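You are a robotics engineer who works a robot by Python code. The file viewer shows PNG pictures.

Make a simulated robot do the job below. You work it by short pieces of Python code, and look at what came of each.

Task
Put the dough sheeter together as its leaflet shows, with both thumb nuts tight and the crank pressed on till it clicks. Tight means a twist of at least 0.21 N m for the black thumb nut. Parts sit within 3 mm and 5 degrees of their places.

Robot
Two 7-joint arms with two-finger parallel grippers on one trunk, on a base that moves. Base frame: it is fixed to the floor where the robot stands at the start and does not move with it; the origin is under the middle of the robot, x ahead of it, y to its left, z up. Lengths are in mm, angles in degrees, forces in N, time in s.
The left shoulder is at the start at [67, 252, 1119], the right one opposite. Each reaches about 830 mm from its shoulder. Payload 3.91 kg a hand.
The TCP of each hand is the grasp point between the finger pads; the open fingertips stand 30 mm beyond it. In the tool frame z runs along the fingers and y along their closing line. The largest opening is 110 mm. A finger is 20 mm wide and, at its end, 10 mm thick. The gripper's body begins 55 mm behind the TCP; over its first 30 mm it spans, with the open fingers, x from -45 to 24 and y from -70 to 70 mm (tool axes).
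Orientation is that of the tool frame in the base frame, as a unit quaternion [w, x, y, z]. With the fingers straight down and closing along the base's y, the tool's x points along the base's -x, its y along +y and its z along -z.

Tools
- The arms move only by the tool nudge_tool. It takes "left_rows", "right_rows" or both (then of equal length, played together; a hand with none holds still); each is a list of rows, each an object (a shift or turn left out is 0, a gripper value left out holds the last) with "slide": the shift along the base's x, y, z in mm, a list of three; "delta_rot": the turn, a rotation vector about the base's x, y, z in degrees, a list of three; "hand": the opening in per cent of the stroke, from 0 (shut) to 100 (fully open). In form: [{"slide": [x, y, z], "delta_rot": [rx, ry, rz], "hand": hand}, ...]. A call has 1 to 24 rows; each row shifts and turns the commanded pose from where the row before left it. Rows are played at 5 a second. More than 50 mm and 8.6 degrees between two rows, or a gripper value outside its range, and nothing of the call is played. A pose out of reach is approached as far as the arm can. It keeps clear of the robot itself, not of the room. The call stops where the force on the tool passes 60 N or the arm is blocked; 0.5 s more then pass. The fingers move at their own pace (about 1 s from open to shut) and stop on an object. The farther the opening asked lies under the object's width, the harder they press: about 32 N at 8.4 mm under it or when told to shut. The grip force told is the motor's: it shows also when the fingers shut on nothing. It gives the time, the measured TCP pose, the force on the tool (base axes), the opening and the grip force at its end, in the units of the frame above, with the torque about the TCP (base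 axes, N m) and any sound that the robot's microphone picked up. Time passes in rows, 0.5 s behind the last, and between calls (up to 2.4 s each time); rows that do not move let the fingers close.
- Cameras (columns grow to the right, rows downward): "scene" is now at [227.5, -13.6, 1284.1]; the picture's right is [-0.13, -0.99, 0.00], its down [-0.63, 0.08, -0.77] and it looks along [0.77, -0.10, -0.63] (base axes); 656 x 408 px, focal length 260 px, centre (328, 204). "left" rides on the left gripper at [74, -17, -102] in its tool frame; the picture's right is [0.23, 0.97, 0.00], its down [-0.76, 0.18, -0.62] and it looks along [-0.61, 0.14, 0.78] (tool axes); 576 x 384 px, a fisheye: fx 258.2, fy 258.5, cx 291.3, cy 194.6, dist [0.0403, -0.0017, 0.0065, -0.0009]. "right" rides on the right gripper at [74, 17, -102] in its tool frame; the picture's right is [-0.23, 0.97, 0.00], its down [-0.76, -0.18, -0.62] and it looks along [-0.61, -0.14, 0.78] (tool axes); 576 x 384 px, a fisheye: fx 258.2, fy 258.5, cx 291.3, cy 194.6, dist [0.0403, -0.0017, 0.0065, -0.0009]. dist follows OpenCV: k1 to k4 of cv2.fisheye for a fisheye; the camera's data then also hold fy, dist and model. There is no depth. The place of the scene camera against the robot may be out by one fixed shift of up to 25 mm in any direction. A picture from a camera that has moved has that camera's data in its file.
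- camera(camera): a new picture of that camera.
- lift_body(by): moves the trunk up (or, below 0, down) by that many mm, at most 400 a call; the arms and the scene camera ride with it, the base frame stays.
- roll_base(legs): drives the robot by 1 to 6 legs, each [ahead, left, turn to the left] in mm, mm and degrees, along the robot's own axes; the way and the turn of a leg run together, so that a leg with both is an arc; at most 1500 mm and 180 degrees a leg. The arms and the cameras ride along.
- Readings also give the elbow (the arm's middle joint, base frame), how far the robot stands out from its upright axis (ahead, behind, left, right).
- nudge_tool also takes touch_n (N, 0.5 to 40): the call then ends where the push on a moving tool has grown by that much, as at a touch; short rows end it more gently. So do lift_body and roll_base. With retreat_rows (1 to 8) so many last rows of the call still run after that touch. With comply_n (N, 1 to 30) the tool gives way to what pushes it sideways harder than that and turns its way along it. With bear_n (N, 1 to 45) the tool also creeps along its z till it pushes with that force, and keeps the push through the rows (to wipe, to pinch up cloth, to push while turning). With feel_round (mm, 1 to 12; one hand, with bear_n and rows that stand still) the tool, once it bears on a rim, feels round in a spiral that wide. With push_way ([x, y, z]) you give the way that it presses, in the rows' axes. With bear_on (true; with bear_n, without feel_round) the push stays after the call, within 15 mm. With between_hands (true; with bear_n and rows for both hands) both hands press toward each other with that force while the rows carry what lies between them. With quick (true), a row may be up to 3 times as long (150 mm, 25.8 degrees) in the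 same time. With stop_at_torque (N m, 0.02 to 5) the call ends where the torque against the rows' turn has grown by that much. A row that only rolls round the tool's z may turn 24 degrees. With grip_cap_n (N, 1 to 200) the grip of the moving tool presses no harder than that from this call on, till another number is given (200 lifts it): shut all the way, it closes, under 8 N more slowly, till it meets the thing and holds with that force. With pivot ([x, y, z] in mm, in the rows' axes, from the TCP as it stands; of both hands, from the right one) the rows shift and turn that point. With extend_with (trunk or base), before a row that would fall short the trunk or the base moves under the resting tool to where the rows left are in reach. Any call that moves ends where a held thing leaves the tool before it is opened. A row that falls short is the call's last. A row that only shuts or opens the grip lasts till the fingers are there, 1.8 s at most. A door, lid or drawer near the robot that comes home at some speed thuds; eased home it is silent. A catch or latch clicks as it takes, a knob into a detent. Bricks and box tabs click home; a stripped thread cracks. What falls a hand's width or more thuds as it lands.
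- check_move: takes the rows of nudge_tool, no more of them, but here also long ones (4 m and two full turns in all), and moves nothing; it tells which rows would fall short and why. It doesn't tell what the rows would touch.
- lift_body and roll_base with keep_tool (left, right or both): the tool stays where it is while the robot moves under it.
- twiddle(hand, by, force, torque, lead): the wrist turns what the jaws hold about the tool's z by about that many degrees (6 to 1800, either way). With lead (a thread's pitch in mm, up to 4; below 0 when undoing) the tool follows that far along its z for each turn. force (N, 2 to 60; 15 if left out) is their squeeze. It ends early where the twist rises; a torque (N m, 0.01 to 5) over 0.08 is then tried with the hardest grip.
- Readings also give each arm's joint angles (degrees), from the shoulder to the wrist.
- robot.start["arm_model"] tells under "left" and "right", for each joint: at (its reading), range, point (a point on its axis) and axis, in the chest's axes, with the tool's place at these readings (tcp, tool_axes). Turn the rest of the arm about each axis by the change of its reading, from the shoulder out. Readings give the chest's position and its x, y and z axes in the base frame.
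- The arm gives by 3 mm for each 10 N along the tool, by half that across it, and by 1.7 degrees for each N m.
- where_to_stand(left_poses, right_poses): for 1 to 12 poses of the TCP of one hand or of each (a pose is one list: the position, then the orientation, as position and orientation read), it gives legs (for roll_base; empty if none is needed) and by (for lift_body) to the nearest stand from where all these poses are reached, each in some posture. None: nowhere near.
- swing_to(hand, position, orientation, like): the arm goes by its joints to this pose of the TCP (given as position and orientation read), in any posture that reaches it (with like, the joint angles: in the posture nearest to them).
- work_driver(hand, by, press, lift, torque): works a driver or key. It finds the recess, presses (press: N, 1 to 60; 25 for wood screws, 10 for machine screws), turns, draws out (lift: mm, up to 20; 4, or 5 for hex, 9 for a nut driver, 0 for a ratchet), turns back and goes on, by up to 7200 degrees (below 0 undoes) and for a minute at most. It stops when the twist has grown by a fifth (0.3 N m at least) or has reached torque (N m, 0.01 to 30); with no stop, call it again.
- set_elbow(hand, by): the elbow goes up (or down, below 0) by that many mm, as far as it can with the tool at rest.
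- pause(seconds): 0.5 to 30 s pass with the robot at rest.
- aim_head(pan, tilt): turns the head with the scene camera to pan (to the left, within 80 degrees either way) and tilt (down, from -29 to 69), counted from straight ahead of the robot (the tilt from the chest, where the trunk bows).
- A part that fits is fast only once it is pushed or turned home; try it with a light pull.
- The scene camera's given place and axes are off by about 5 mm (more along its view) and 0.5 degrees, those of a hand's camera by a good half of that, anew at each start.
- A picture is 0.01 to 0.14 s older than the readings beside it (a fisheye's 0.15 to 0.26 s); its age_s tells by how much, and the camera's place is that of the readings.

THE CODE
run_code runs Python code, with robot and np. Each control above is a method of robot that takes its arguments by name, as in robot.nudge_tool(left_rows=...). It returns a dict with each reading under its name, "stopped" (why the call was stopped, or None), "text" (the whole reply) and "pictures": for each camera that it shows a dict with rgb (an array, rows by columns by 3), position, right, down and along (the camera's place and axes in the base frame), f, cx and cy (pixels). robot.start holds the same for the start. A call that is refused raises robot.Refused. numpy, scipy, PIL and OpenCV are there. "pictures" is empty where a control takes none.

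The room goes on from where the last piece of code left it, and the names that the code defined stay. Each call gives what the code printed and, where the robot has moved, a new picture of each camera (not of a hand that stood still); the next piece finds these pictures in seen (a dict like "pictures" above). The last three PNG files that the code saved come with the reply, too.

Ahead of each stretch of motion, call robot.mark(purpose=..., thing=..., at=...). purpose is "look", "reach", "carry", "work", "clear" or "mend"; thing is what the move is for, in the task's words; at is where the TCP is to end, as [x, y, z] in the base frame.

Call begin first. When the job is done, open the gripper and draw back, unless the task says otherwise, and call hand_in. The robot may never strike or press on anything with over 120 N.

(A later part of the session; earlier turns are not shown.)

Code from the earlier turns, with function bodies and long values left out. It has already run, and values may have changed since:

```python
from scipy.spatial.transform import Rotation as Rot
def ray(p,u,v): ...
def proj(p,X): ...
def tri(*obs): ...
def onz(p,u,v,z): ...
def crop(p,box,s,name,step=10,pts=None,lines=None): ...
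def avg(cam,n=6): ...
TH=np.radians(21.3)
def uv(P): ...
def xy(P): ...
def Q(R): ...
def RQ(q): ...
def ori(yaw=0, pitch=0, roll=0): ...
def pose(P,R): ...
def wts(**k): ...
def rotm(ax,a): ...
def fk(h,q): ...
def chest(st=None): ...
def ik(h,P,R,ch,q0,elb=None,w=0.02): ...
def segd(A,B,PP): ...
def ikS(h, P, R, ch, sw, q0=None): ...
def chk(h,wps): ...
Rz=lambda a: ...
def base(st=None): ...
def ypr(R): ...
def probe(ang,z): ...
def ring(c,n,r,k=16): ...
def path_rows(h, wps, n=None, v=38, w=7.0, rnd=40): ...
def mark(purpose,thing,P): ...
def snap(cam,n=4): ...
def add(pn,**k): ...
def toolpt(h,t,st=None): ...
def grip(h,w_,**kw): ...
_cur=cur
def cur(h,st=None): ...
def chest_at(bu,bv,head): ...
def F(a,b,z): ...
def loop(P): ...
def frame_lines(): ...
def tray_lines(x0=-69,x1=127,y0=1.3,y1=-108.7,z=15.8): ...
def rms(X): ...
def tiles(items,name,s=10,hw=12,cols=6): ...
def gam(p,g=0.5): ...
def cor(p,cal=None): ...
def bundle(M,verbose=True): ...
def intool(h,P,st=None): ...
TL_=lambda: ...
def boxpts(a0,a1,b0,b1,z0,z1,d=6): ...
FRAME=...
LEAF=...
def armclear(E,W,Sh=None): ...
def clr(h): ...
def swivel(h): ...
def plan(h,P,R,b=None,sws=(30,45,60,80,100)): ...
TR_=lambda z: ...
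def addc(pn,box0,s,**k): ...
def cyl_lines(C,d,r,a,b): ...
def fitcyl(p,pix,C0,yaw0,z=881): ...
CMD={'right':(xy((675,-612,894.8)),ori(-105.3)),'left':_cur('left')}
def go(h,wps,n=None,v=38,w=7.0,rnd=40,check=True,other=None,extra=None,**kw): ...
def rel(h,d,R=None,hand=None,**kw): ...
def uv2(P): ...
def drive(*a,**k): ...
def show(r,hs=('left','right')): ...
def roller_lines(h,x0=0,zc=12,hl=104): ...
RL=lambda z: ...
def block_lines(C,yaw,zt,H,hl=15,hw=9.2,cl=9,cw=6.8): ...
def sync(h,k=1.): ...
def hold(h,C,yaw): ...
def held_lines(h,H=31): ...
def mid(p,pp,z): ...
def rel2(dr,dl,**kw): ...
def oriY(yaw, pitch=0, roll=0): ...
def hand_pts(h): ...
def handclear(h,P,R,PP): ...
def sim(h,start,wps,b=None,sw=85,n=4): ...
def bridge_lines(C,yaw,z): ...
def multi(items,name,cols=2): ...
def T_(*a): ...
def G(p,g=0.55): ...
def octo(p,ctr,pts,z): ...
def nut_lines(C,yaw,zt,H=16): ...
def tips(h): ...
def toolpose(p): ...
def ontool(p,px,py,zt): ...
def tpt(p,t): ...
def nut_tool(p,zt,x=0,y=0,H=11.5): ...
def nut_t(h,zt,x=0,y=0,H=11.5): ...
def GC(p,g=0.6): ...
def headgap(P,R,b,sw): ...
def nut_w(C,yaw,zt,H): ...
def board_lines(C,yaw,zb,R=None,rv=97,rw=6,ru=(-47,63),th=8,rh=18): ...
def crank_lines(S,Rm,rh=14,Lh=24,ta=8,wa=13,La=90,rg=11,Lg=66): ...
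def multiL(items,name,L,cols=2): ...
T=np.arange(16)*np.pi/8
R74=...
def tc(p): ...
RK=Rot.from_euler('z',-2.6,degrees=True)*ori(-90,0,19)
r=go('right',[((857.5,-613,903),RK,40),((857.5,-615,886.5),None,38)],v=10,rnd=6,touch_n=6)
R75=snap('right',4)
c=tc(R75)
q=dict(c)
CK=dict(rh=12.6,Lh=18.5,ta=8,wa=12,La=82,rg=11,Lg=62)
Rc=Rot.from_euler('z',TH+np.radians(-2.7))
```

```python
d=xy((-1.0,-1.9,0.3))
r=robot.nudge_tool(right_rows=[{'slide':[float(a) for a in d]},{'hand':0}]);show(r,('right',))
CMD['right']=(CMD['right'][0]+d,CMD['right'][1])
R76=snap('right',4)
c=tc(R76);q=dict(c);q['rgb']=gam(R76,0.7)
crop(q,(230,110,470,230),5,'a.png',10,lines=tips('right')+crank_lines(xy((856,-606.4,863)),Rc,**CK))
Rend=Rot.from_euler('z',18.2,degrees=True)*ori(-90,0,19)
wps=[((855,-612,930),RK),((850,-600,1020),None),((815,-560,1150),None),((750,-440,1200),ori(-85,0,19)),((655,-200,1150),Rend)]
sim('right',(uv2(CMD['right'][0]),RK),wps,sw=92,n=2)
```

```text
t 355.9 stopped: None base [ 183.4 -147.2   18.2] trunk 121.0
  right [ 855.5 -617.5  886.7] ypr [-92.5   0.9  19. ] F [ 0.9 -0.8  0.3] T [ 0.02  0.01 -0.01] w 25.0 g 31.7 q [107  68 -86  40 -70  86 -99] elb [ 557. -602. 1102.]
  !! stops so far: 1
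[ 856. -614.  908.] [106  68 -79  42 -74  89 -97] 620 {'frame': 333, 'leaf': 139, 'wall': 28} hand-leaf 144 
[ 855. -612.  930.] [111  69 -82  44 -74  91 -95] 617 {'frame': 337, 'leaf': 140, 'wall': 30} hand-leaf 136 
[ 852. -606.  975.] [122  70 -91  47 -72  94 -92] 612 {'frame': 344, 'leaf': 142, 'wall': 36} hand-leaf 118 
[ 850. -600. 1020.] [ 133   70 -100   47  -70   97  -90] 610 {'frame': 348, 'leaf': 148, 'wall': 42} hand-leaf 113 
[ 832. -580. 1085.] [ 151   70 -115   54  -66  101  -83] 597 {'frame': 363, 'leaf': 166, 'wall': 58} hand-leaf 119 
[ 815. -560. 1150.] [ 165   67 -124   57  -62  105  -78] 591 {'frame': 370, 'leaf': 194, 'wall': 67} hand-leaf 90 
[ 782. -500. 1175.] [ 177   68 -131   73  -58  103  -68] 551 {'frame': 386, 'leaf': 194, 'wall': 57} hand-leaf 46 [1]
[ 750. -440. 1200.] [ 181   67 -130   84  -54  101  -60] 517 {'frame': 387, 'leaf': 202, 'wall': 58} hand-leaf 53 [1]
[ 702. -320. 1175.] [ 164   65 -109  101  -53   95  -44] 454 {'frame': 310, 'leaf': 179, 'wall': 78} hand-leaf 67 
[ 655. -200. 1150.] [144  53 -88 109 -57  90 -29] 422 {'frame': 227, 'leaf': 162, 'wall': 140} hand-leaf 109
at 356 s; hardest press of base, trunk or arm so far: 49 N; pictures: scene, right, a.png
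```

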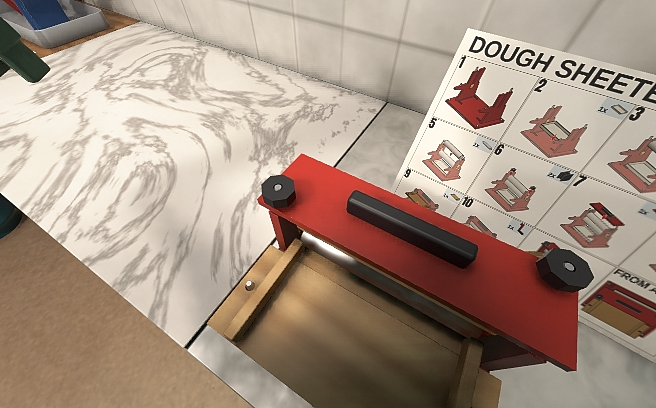

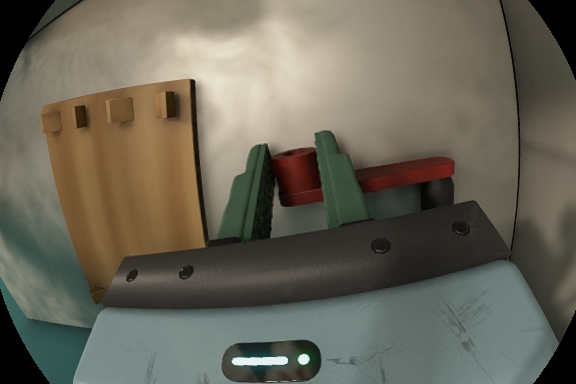

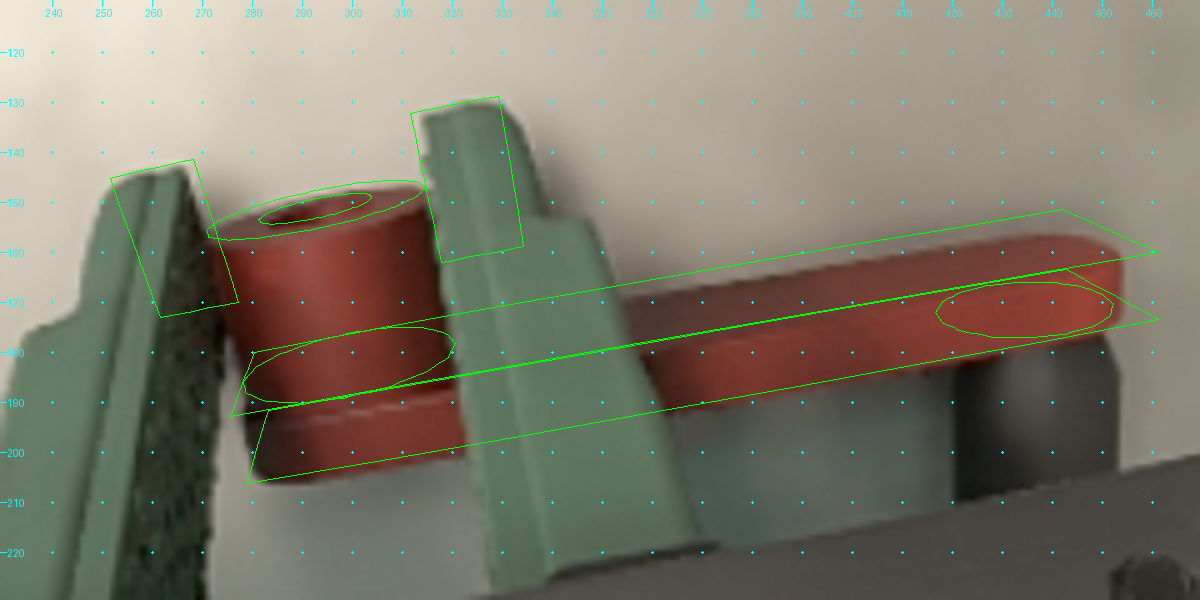

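```python
mark('carry','crank',(516.3,-238,989.2))
r=go('right',[((855,-613,925),RK,None),((852,-604,990),None,None)],v=20)
R77=snap('right',4)
multi([(G(R76,0.7),(250,120,470,225),5),(G(R77,0.7),(250,120,470,225),5)],'a.png',1)
```

```text
t 357.7 stopped: None base [ 183.4 -147.2   18.2] trunk 121.0
  right [ 851.5 -603.9  988.2] ypr [-92.5   0.8  19. ] F [-0.   0.2 -0.1] T [0.02 0.05 0.04] w 25.0 g 31.6 q [119  70 -83  48 -76  97 -90] elb [ 546. -608. 1136.]
  !! stops so far: 1
at 358 s; hardest press of base, trunk or arm so far: 49 N; pictures: scene, right, a.png
```

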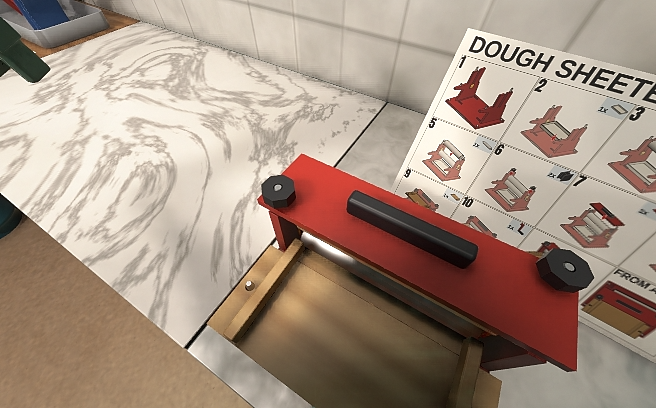

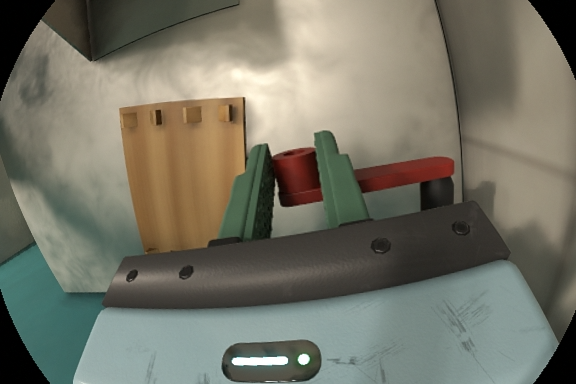

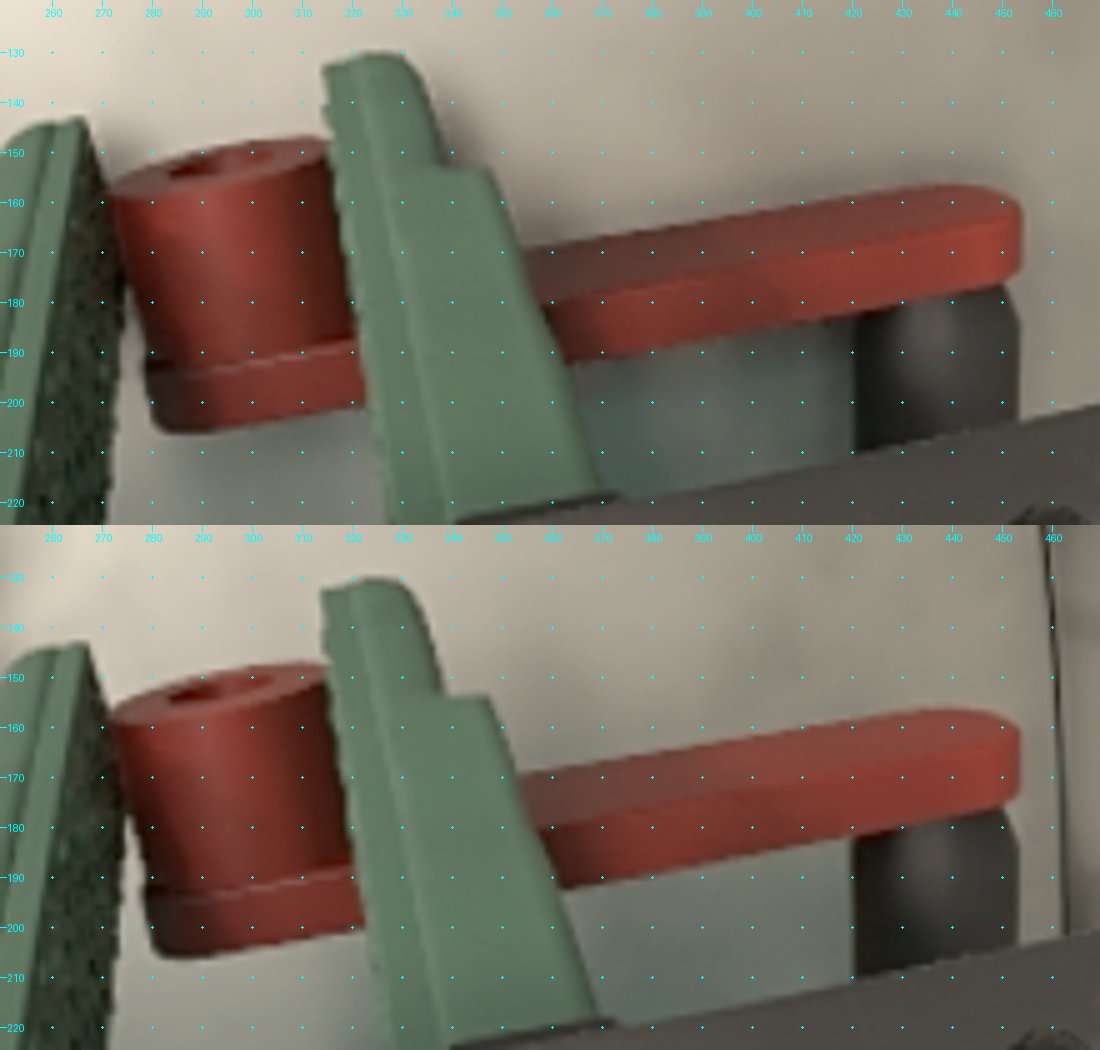

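```python
r=go('right',[((815,-560,1160),None,None),((745,-435,1205),ori(-85,0,19),None),((680,-300,1195),None,None),((627,-158,1160),Rend,None)],v=34)
if not r['stopped']:
    r=drive(88,-135,0)
RP=Rot.from_euler('z',-0.6,degrees=True)*ori(-90,0,19)
print(clr('right'),swivel('right'))
S78=snap('scene',4);R78=snap('right',4)
if not r['stopped']:
    r=go('right',[((514,-272,1060),RP,None),((516.3,-262,990),None,None),((516.3,-238,989.2),None,None)],v=22,rnd=14)
print(clr('right'),swivel('right'))
S79=snap('scene',4);R79=snap('right',4)
TL=[]
for b in (-202.5,-221): TL+=loop([xy((516.3+6*np.cos(t),b,965.5+6*np.sin(t))) for t in T])
q=tc(R79);q['rgb']=gam(R79,0.7)
crop(q,(220,80,380,220),6,'a.png',10,lines=TL)
crop(GC(S79,0.7),(400,180,480,250),12,'b.png',10,lines=TL)
```

```text
t 362.0 stopped: None base [ 183.4 -147.2   18.2] trunk 121.0
  right [ 629.1 -159.8 1160.5] ypr [-70.6  -6.4  17.8] F [-0.3  0.9 -0.6] T [-0.04  0.03  0.  ] w 25.0 g 32.3 q [142  47 -82 110 -58  90 -21] elb [ 602. -506. 1233.]
  !! stops so far: 1
t 363.8 stopped: None base [  84.3 -135.4    0.2] trunk 121.0
  left [ 470.   197.8 1162.1] ypr [ 0.5 10.   0. ] F [-1.1 -0.8 -0.3] T [-0.02 -0.    0.  ] w 29.6 g 0.1 q [ 144   69  -77  121  -70  110 -123] elb [ 277.  420. 1201.]
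  right [ 507.  -285.5 1161. ] ypr [-89.7   0.   19. ] F [ 0.7 -0.3 -0.5] T [ 0.02  0.02 -0.01] w 25.0 g 31.9 q [142  47 -82 110 -58  90 -21] elb [ 378. -607. 1238.]
  !! stops so far: 1
{'frame': 258, 'leaf': 306, 'wall': 71} 92
t 366.3 stopped: None base [  84.1 -135.3    0.2] trunk 121.0
  right [ 517.1 -237.8  988.8] ypr [-90.8   0.2  19.1] F [ 0.2  0.2 -2.5] T [0.06 0.04 0.  ] w 25.0 g 32.3 q [125  43 -92 119 -79  72 -14] elb [ 411. -591. 1164.]
  !! stops so far: 1
{'frame': 93, 'leaf': 219, 'wall': 88} 87
at 366 s; hardest press of base, trunk or arm so far: 49 N; pictures: scene, right, left, a.png, b.png
```

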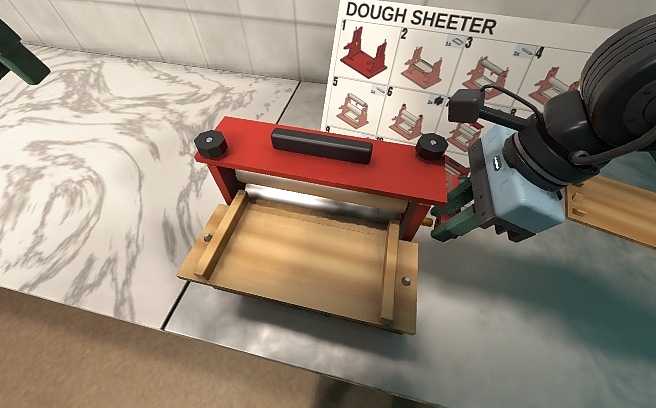

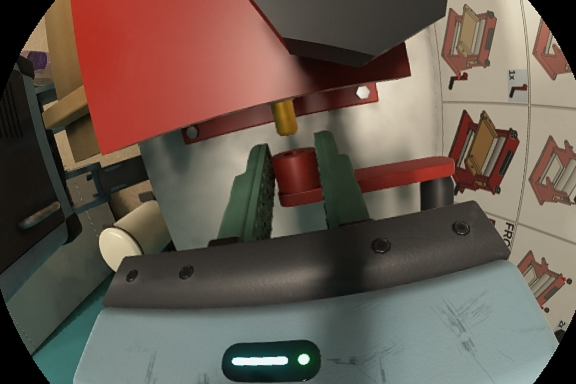

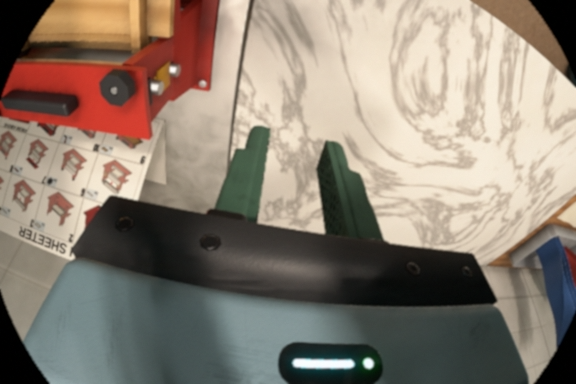

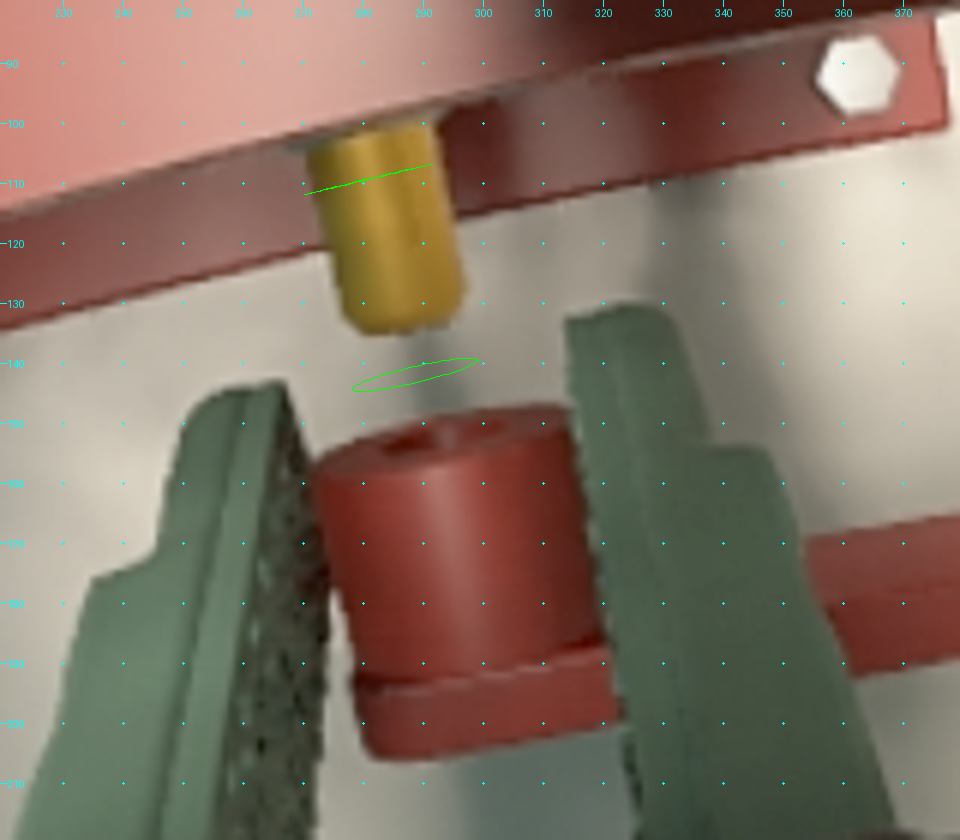

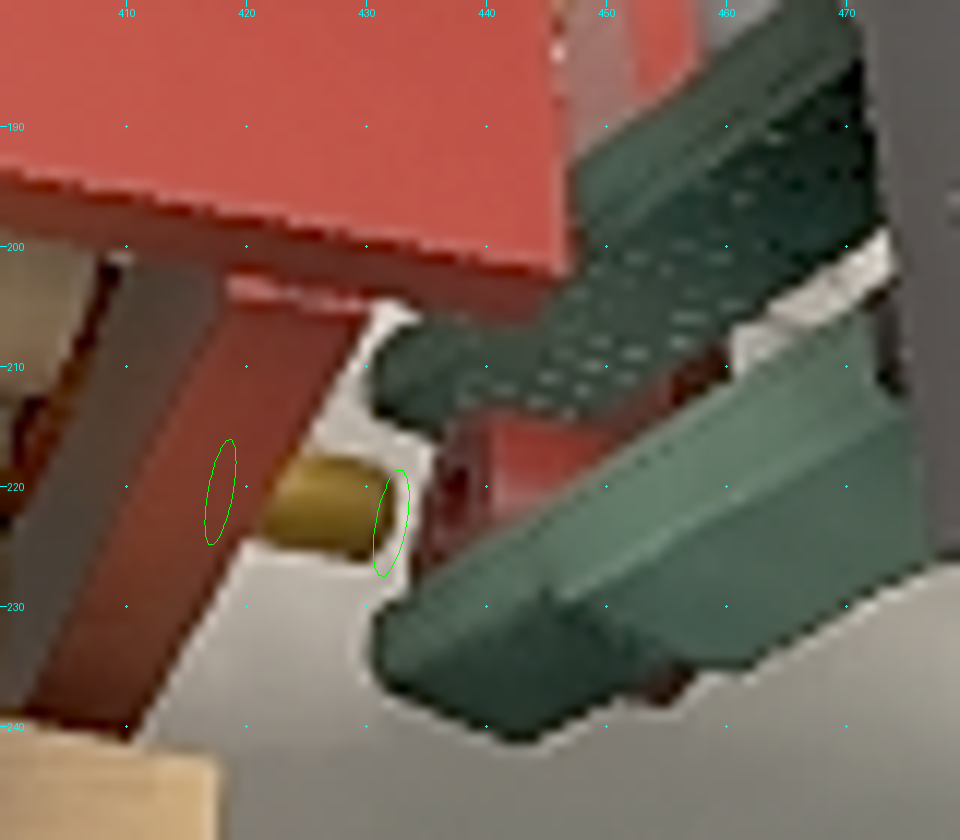

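```python
c=tc(R79);cs=cor(S79)
a=T_((c,287,133.7),(cs,431,222));b=T_((c,293.2,152.2),(cs,437.4,221.2));print(a,b,b[0]-a[0])
print('bridge end',uv(onz(c,290,98,1055.5)).round(1),uv(onz(c,230,111.5,1055.5)).round(1),'shoulder',uv(onz(c,281,101.5,971)).round(1))
S79b=snap('scene',8)
crop(GC(S79b,0.5),(418,208,448,234),32,'b.png',5)
```

```text
(array([ 516.4, -217.4,  967.8]), [1.4, 1.4]) (array([ 517.9, -226.5,  969.6]), [0.0, 0.0]) [ 1.5 -9.1  1.8]
bridge end [ 529.2 -201.1 1055.5] [ 516.5 -200.6 1055.5] shoulder [ 518.  -198.5  971. ]
at 366 s; hardest press of base, trunk or arm so far: 49 N; pictures: b.png
```

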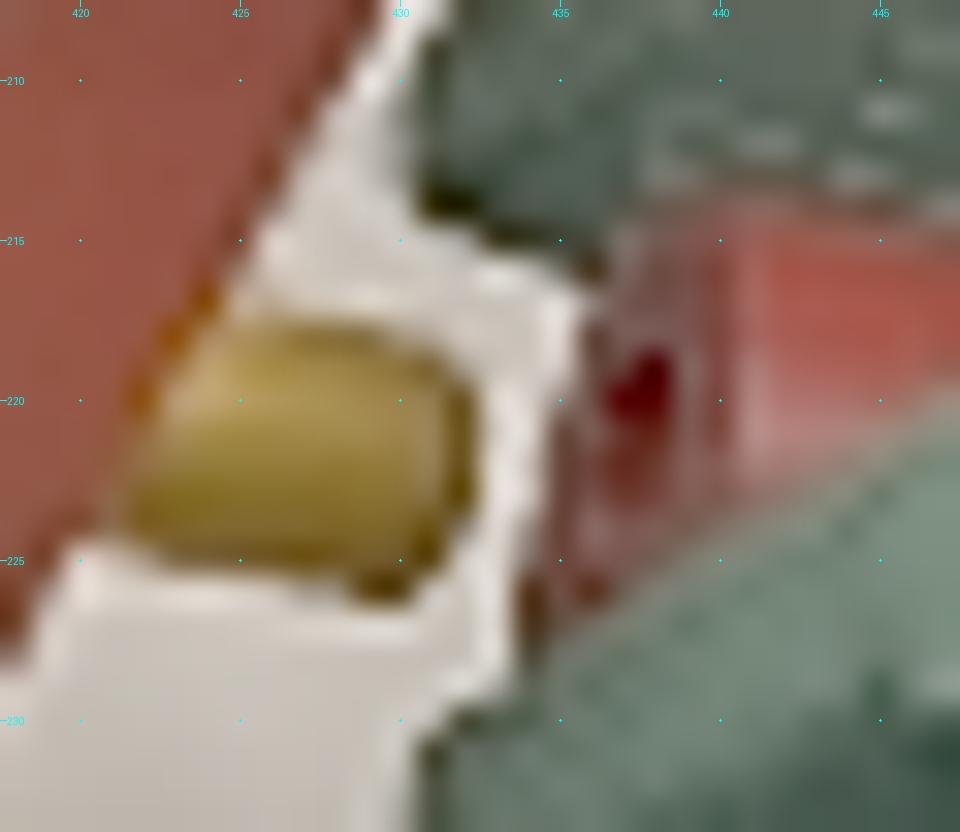

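```python
mark('work','crank',(515.5,-210,988.7))
P0=uv2(CMD['right'][0])
r=go('right',[(P0+[-1.1,4,-0.5],None,None),(P0+[-0.85,29,-0.5],None,None)],v=3,rnd=1,touch_n=8)
print(r['text'][-330:])
S80=snap('scene',4);R80=snap('right',4);L80=snap('left',4)
crop(G(R80,0.7),(220,100,380,240),6,'a.png',10)
crop(GC(S80,0.7),(395,170,485,250),11,'b.png',10,lines=TL)
```

```text
t 369.4 stopped: stopped in row 12 (right hand): the force on the tool changed by as much as was asked; the commanded pose now lies on the row's line, as far along as the tool got base [  84.  -135.3    0.2] trunk 122.0
  right [ 515.8 -212.4  988.3] ypr [-90.8   0.2  18.7] F [-0.5 -1.4  0.5] T [ 0.    0.01 -0.02] w 24.9 g 32.3 q [126  39 -93 118 -79  71 -11] elb [ 428. -568. 1171.]
  !! heard: snap
  !! stops so far: 1
0.4616], [-0.3648, 0.9311, 0.0003], [0.4298, 0.1681, 0.8871]]
head pan, tilt: [11.9, 53.7]
heard: snap
hardest press of base, trunk or arm so far: 49 N
stops so far: 1
stopped in row 12 (right hand): the force on the tool changed by as much as was asked; the commanded pose now lies on the row's line, as far along as the tool got
at 369 s; hardest press of base, trunk or arm so far: 49 N; pictures: scene, right, a.png, b.png
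```

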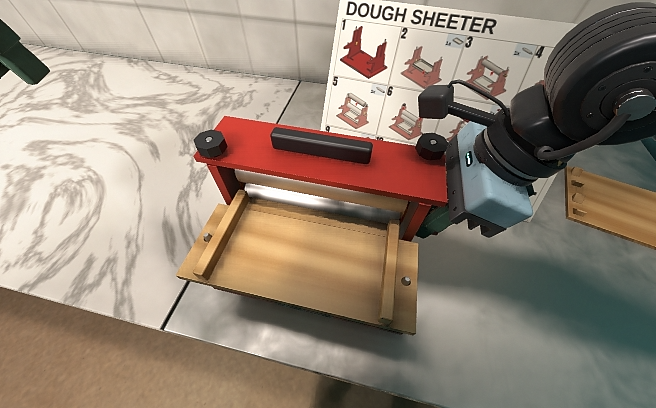

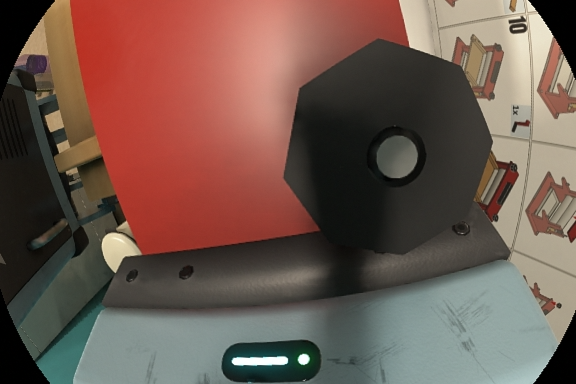

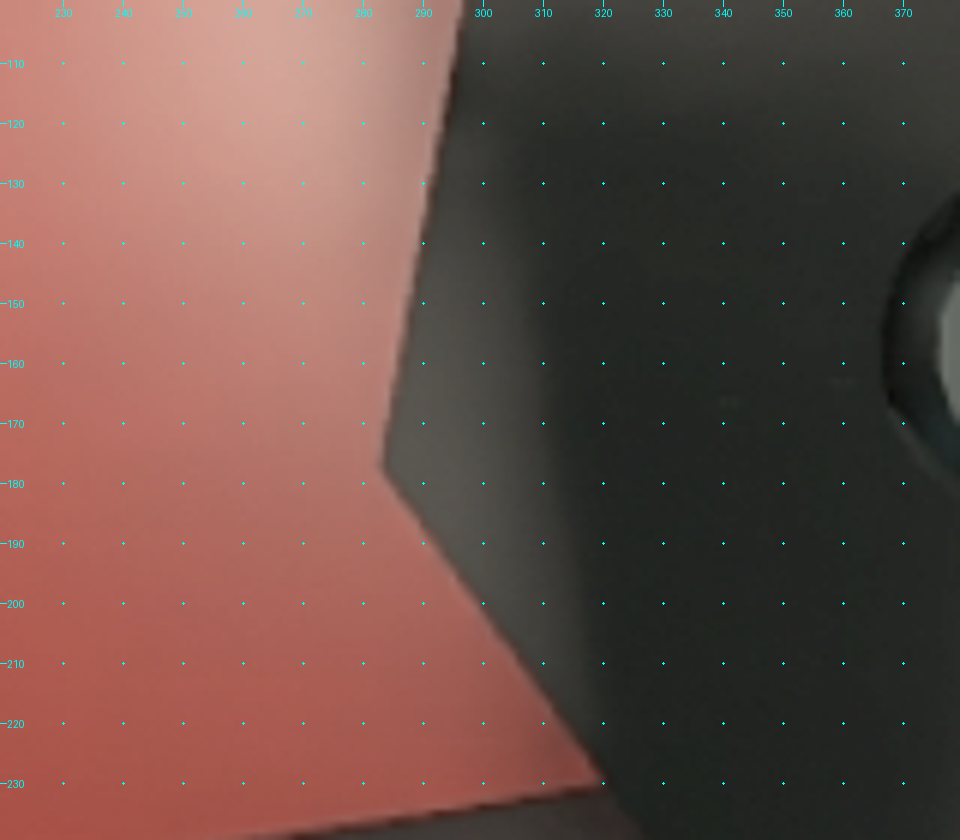

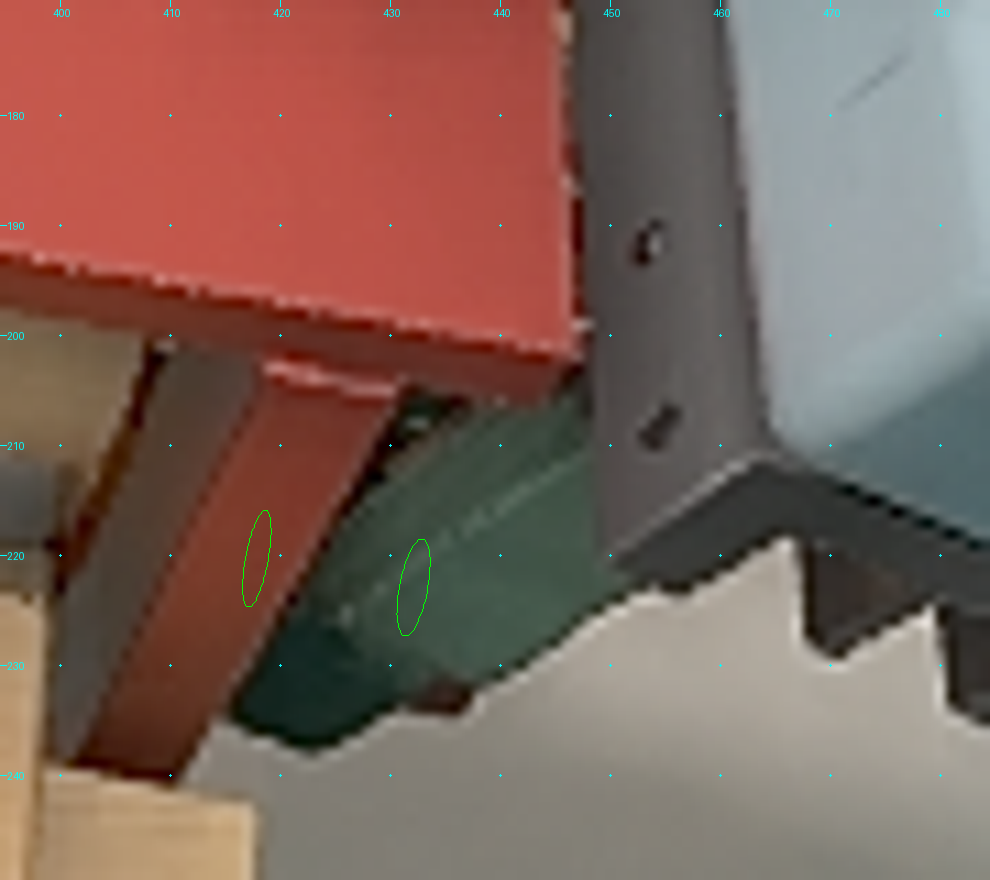

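```python
print(uv2(CMD['right'][0]))
r=robot.nudge_tool(right_rows=[{'slide':[float(a) for a in xy((0,-0.45,0))]} for i in range(14)],touch_n=4)
show(r,('right',));CMD['right']=_cur('right')
S81=snap('scene',4);L81=snap('left',4)
multi([(G(L80,0.8),(135,50,195,105),10),(G(L81,0.8),(135,50,195,105),10),(G(S80,0.6),(385,185,445,240),10),(G(S81,0.6),(385,185,445,240),10)],'a.png')
multi([(G(p_,0.6),(228,170,262,204),12) for p_ in (S79,S80,S81)]+[(G(p_,0.6),(385,195,419,229),12) for p_ in (S79,S80,S81)],'b.png',3)
```

```text
[ 515.42 -212.45  988.7 ]
t 371.1 stopped: stopped in row 6 (right hand): the force on the tool changed by as much as was asked; the commanded pose now lies on the row's line, as far along as the tool got base [  84.1 -135.3    0.2] trunk 122.0
  right [ 515.8 -212.4  988.3] ypr [-90.8   0.2  18.7] F [ 0.5  0.8 -0.2] T [ 0.02 -0.03 -0.01] w 24.9 g 32.0 q [126  39 -93 118 -79  71 -11] elb [ 428. -568. 1171.]
  !! stops so far: 1
at 371 s; hardest press of base, trunk or arm so far: 49 N; pictures: scene, a.png, b.png
```

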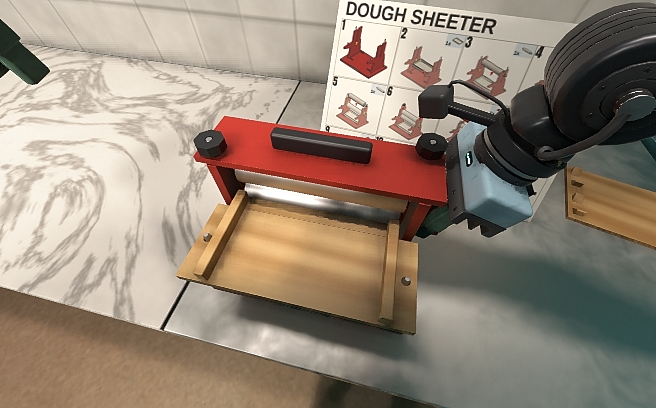

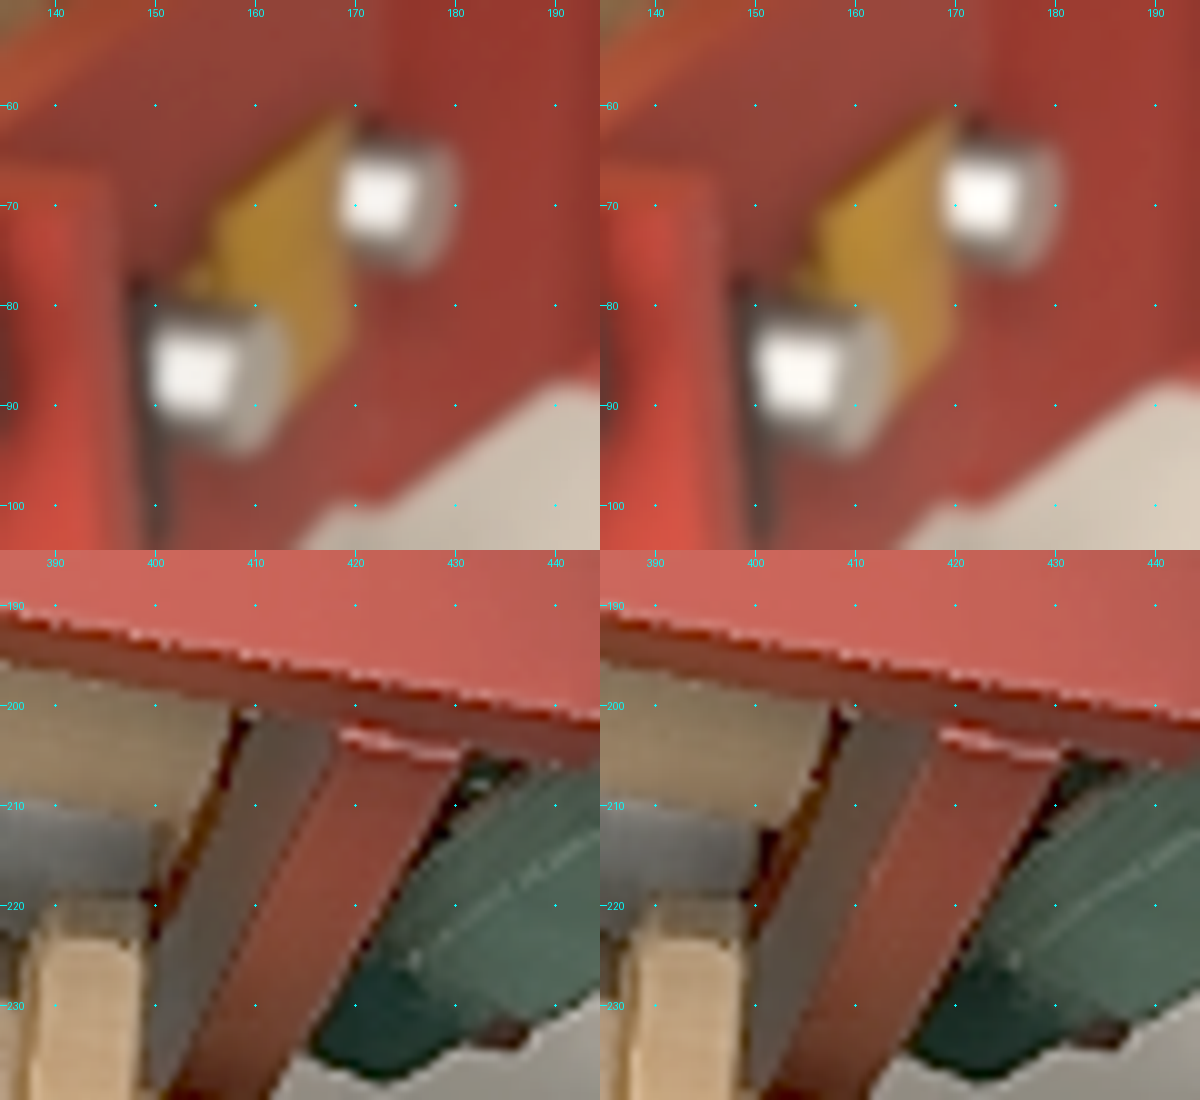

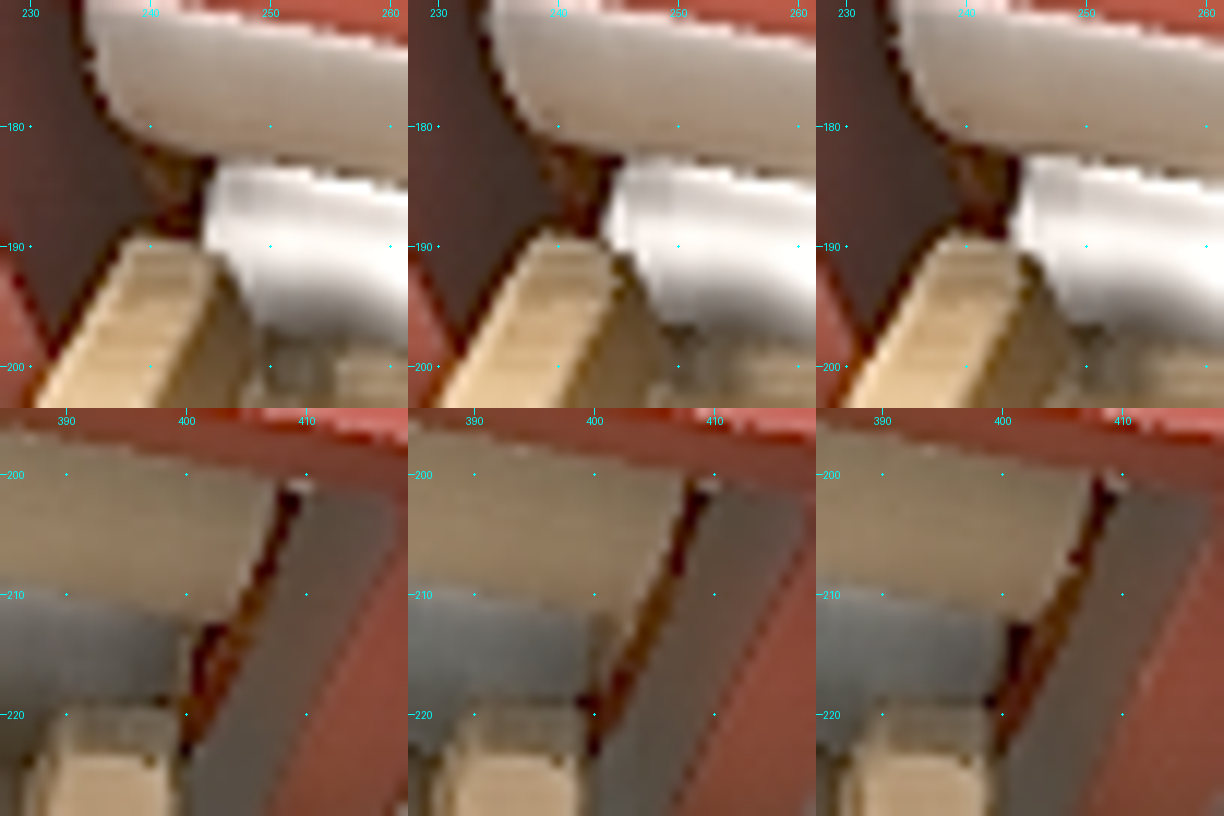

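```python
st=lambda dv:{'slide':[float(a) for a in xy((0.01*dv,dv,0))]}
r=robot.nudge_tool(right_rows=[st(1.1)]*4+[{}]*3)
show(r,('right',));print(uv2(r['right_wrist_force']).round(1),uv2(r['right_ft_torque']).round(2))
S82=snap('scene',4)
multi([(G(S81,0.6),(405,185,475,245),9),(G(S82,0.6),(405,185,475,245),9)],'a.png')
```

```text
t 372.6 stopped: None base [  84.1 -135.4    0.2] trunk 122.0
  right [ 515.8 -212.1  988.3] ypr [-90.6   0.2  18.5] F [ 1.3 -8.7  3.5] T [-0.12  0.02  0.07] w 24.9 g 31.6 q [126  38 -93 118 -79  71 -11] elb [ 426. -568. 1170.]
  !! left_mean force: [0.15, 0.27, 0.27]
  !! right_mean force: [4.57, -8.36, 3.07]
  !! stops so far: 1
[ 1.3 -8.7  3.5] [-0.12  0.02  0.07]
at 373 s; hardest press of base, trunk or arm so far: 49 N; pictures: scene, a.png
```

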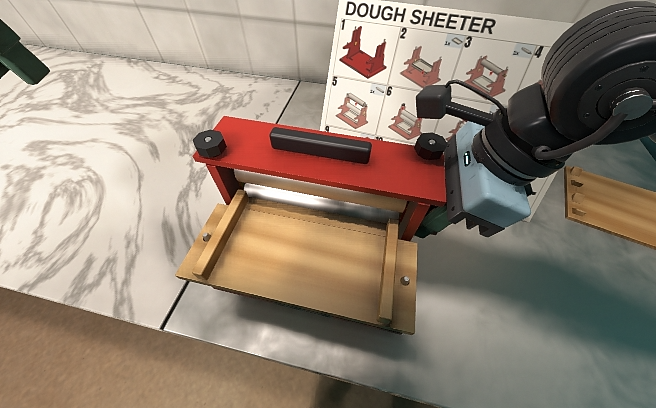

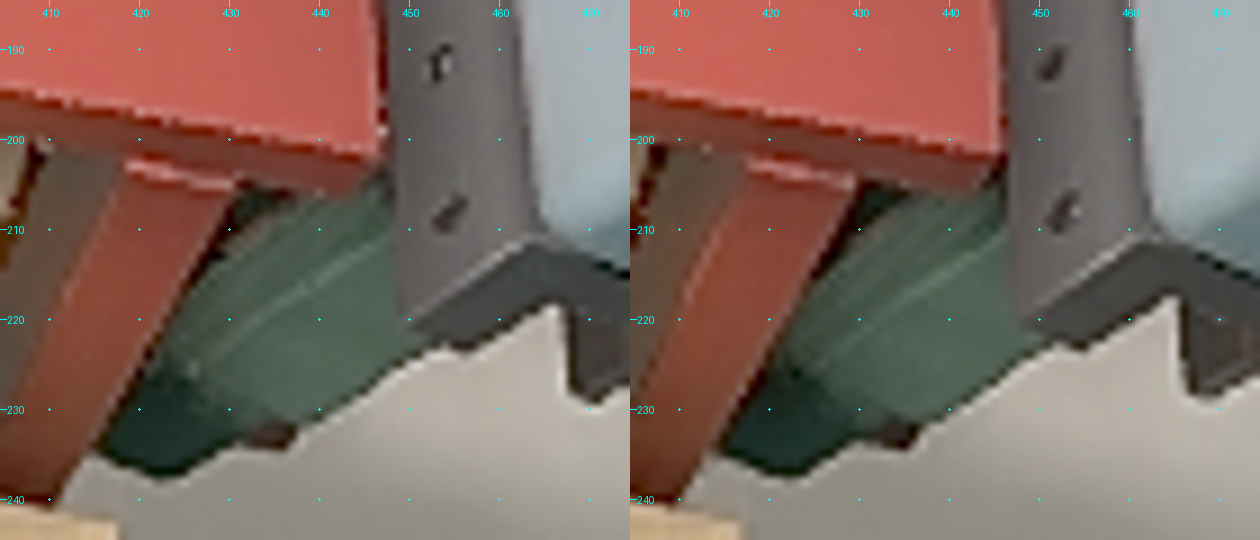

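```python
r=robot.nudge_tool(right_rows=[st(1.5)]*3+[{}]*2)
show(r,('right',));print(uv2(r['right_wrist_force']).round(1),uv2(r['right_ft_torque']).round(2))
S83=snap('scene',4)
multi([(G(S82,0.6),(405,185,475,245),9),(G(S83,0.6),(405,185,475,245),9)],'a.png')
for pit in (0,-20,-35,-50):
    R_=Rot.from_rotvec(xy((0.0105,1,0))*-pit,degrees=True)*RP
    P=np.array([515.9,-212.4,964.6])+uv2((R_*RP.inv()).apply([0,0,23.7]))
    plan('right',tuple(P.round()),R_,sws=(60,85));print(pit,ypr(R_),handclear('right',P,R_,LEAF),handclear('right',P,R_,FRAME))
```

```text
t 373.7 stopped: None base [  84.1 -135.4    0.2] trunk 122.0
  right [ 515.3 -211.2  988.8] ypr [-90.9   0.1  17.8] F [ -1.  -18.    0.9] T [-0.34  0.01  0.05] w 24.9 g 32.0 q [126  38 -93 117 -79  72 -10] elb [ 432. -563. 1171.]
  !! left_mean force: [0.46, 0.34, 0.14]
  !! right_mean force: [6.63, -16.58, 1.66]
  !! stops so far: 1
[ -1.  -18.    0.9] [-0.34  0.01  0.05]
right (np.float64(516.0), np.float64(-212.0), np.float64(988.0)) sw 60 [ 151   32 -122  117  -63   49  -20] d 384 E [ 406. -541. 1278.] {'frame': 75, 'leaf': 222, 'wall': 137} 
right (np.float64(516.0), np.float64(-212.0), np.float64(988.0)) sw 85 [127  38 -94 117 -79  70 -11] d 384 E [ 426. -569. 1173.] {'frame': 75, 'leaf': 222, 'wall': 109} 
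0 [-90.6   0.2  19. ] 143 1
right (np.float64(524.0), np.float64(-212.0), np.float64(987.0)) sw 60 [ 145   28 -122  102  -39   63  -36] d 450 E [ 428. -520. 1258.] {'frame': 72, 'leaf': 156, 'wall': 158} 
right (np.float64(524.0), np.float64(-212.0), np.float64(987.0)) sw 85 [125  34 -95 102 -59  78 -22] d 450 E [ 441. -547. 1163.] {'frame': 72, 'leaf': 156, 'wall': 131} 
-20 [-90.6 -19.8  19.2] 127 0
right (np.float64(529.0), np.float64(-213.0), np.float64(984.0)) sw 60 [ 140   24 -122   90  -28   75  -41] d 494 E [ 446. -501. 1233.] {'frame': 82, 'leaf': 104, 'wall': 177} 
right (np.float64(529.0), np.float64(-213.0), np.float64(984.0)) sw 85 [122  30 -96  90 -47  86 -26] d 494 E [ 452. -527. 1148.] {'frame': 82, 'leaf': 104, 'wall': 151} 
-35 [-90.5 -34.8  19.3] 103 0
right (np.float64(534.0), np.float64(-213.0), np.float64(980.0)) sw 60 [ 133   20 -122   79  -19   88  -42] d 534 E [ 463. -479. 1200.] {'frame': 98, 'leaf': 52, 'wall': 199} 
right (np.float64(534.0), np.float64(-213.0), np.float64(980.0)) sw 85 [118  25 -96  79 -37  96 -27] d 534 E [ 463. -502. 1127.] {'frame': 98, 'leaf': 52, 'wall': 176} 
-50 [-90.4 -49.9  19.5] 75 0
at 374 s; hardest press of base, trunk or arm so far: 49 N; pictures: scene, a.png
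```

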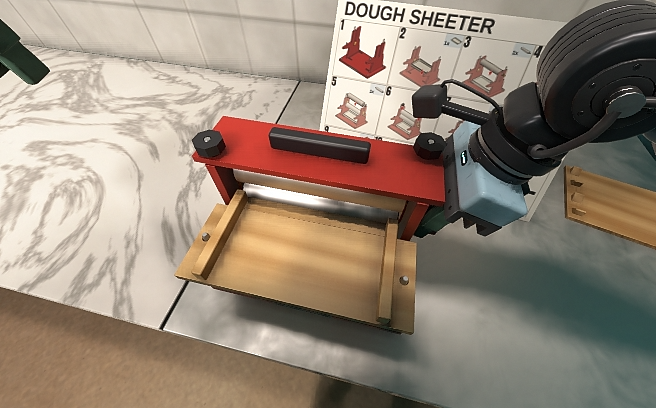

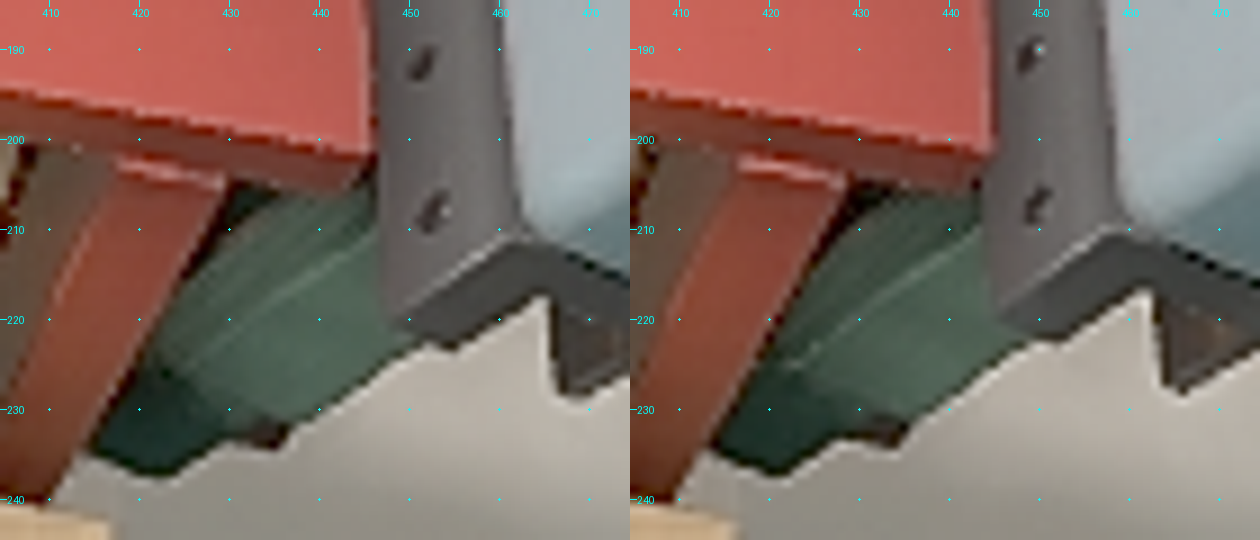

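```python
r=robot.nudge_tool(right_rows=[st(-3.5),st(-3.5),st(-2.5),st(-2.0),{},{}])
show(r,('right',));print(uv2(r['right_wrist_force']).round(1),uv2(r['right_ft_torque']).round(2))
S84=snap('scene',4);L84=snap('left',4)
multi([(G(S81,0.6),(405,185,475,245),9),(G(S84,0.6),(405,185,475,245),9),(G(L81,0.8),(135,50,195,105),10),(G(L84,0.8),(135,50,195,105),10)],'a.png')
```

```text
t 375.1 stopped: None base [  84.1 -135.3    0.2] trunk 122.0
  right [ 514.7 -212.7  989.6] ypr [-90.8   0.4  19.6] F [2.  6.5 1.7] T [ 0.12 -0.02 -0.06] w 24.9 g 32.0 q [126  39 -92 118 -80  70 -11] elb [ 428. -574. 1167.]
  !! left_mean force: [0.1, 0.28, -0.18]
  !! right_mean force: [-0.8, 7.39, 1.65]
  !! stops so far: 1
[2.  6.5 1.7] [ 0.12 -0.02 -0.06]
at 375 s; hardest press of base, trunk or arm so far: 49 N; pictures: scene, a.png
```

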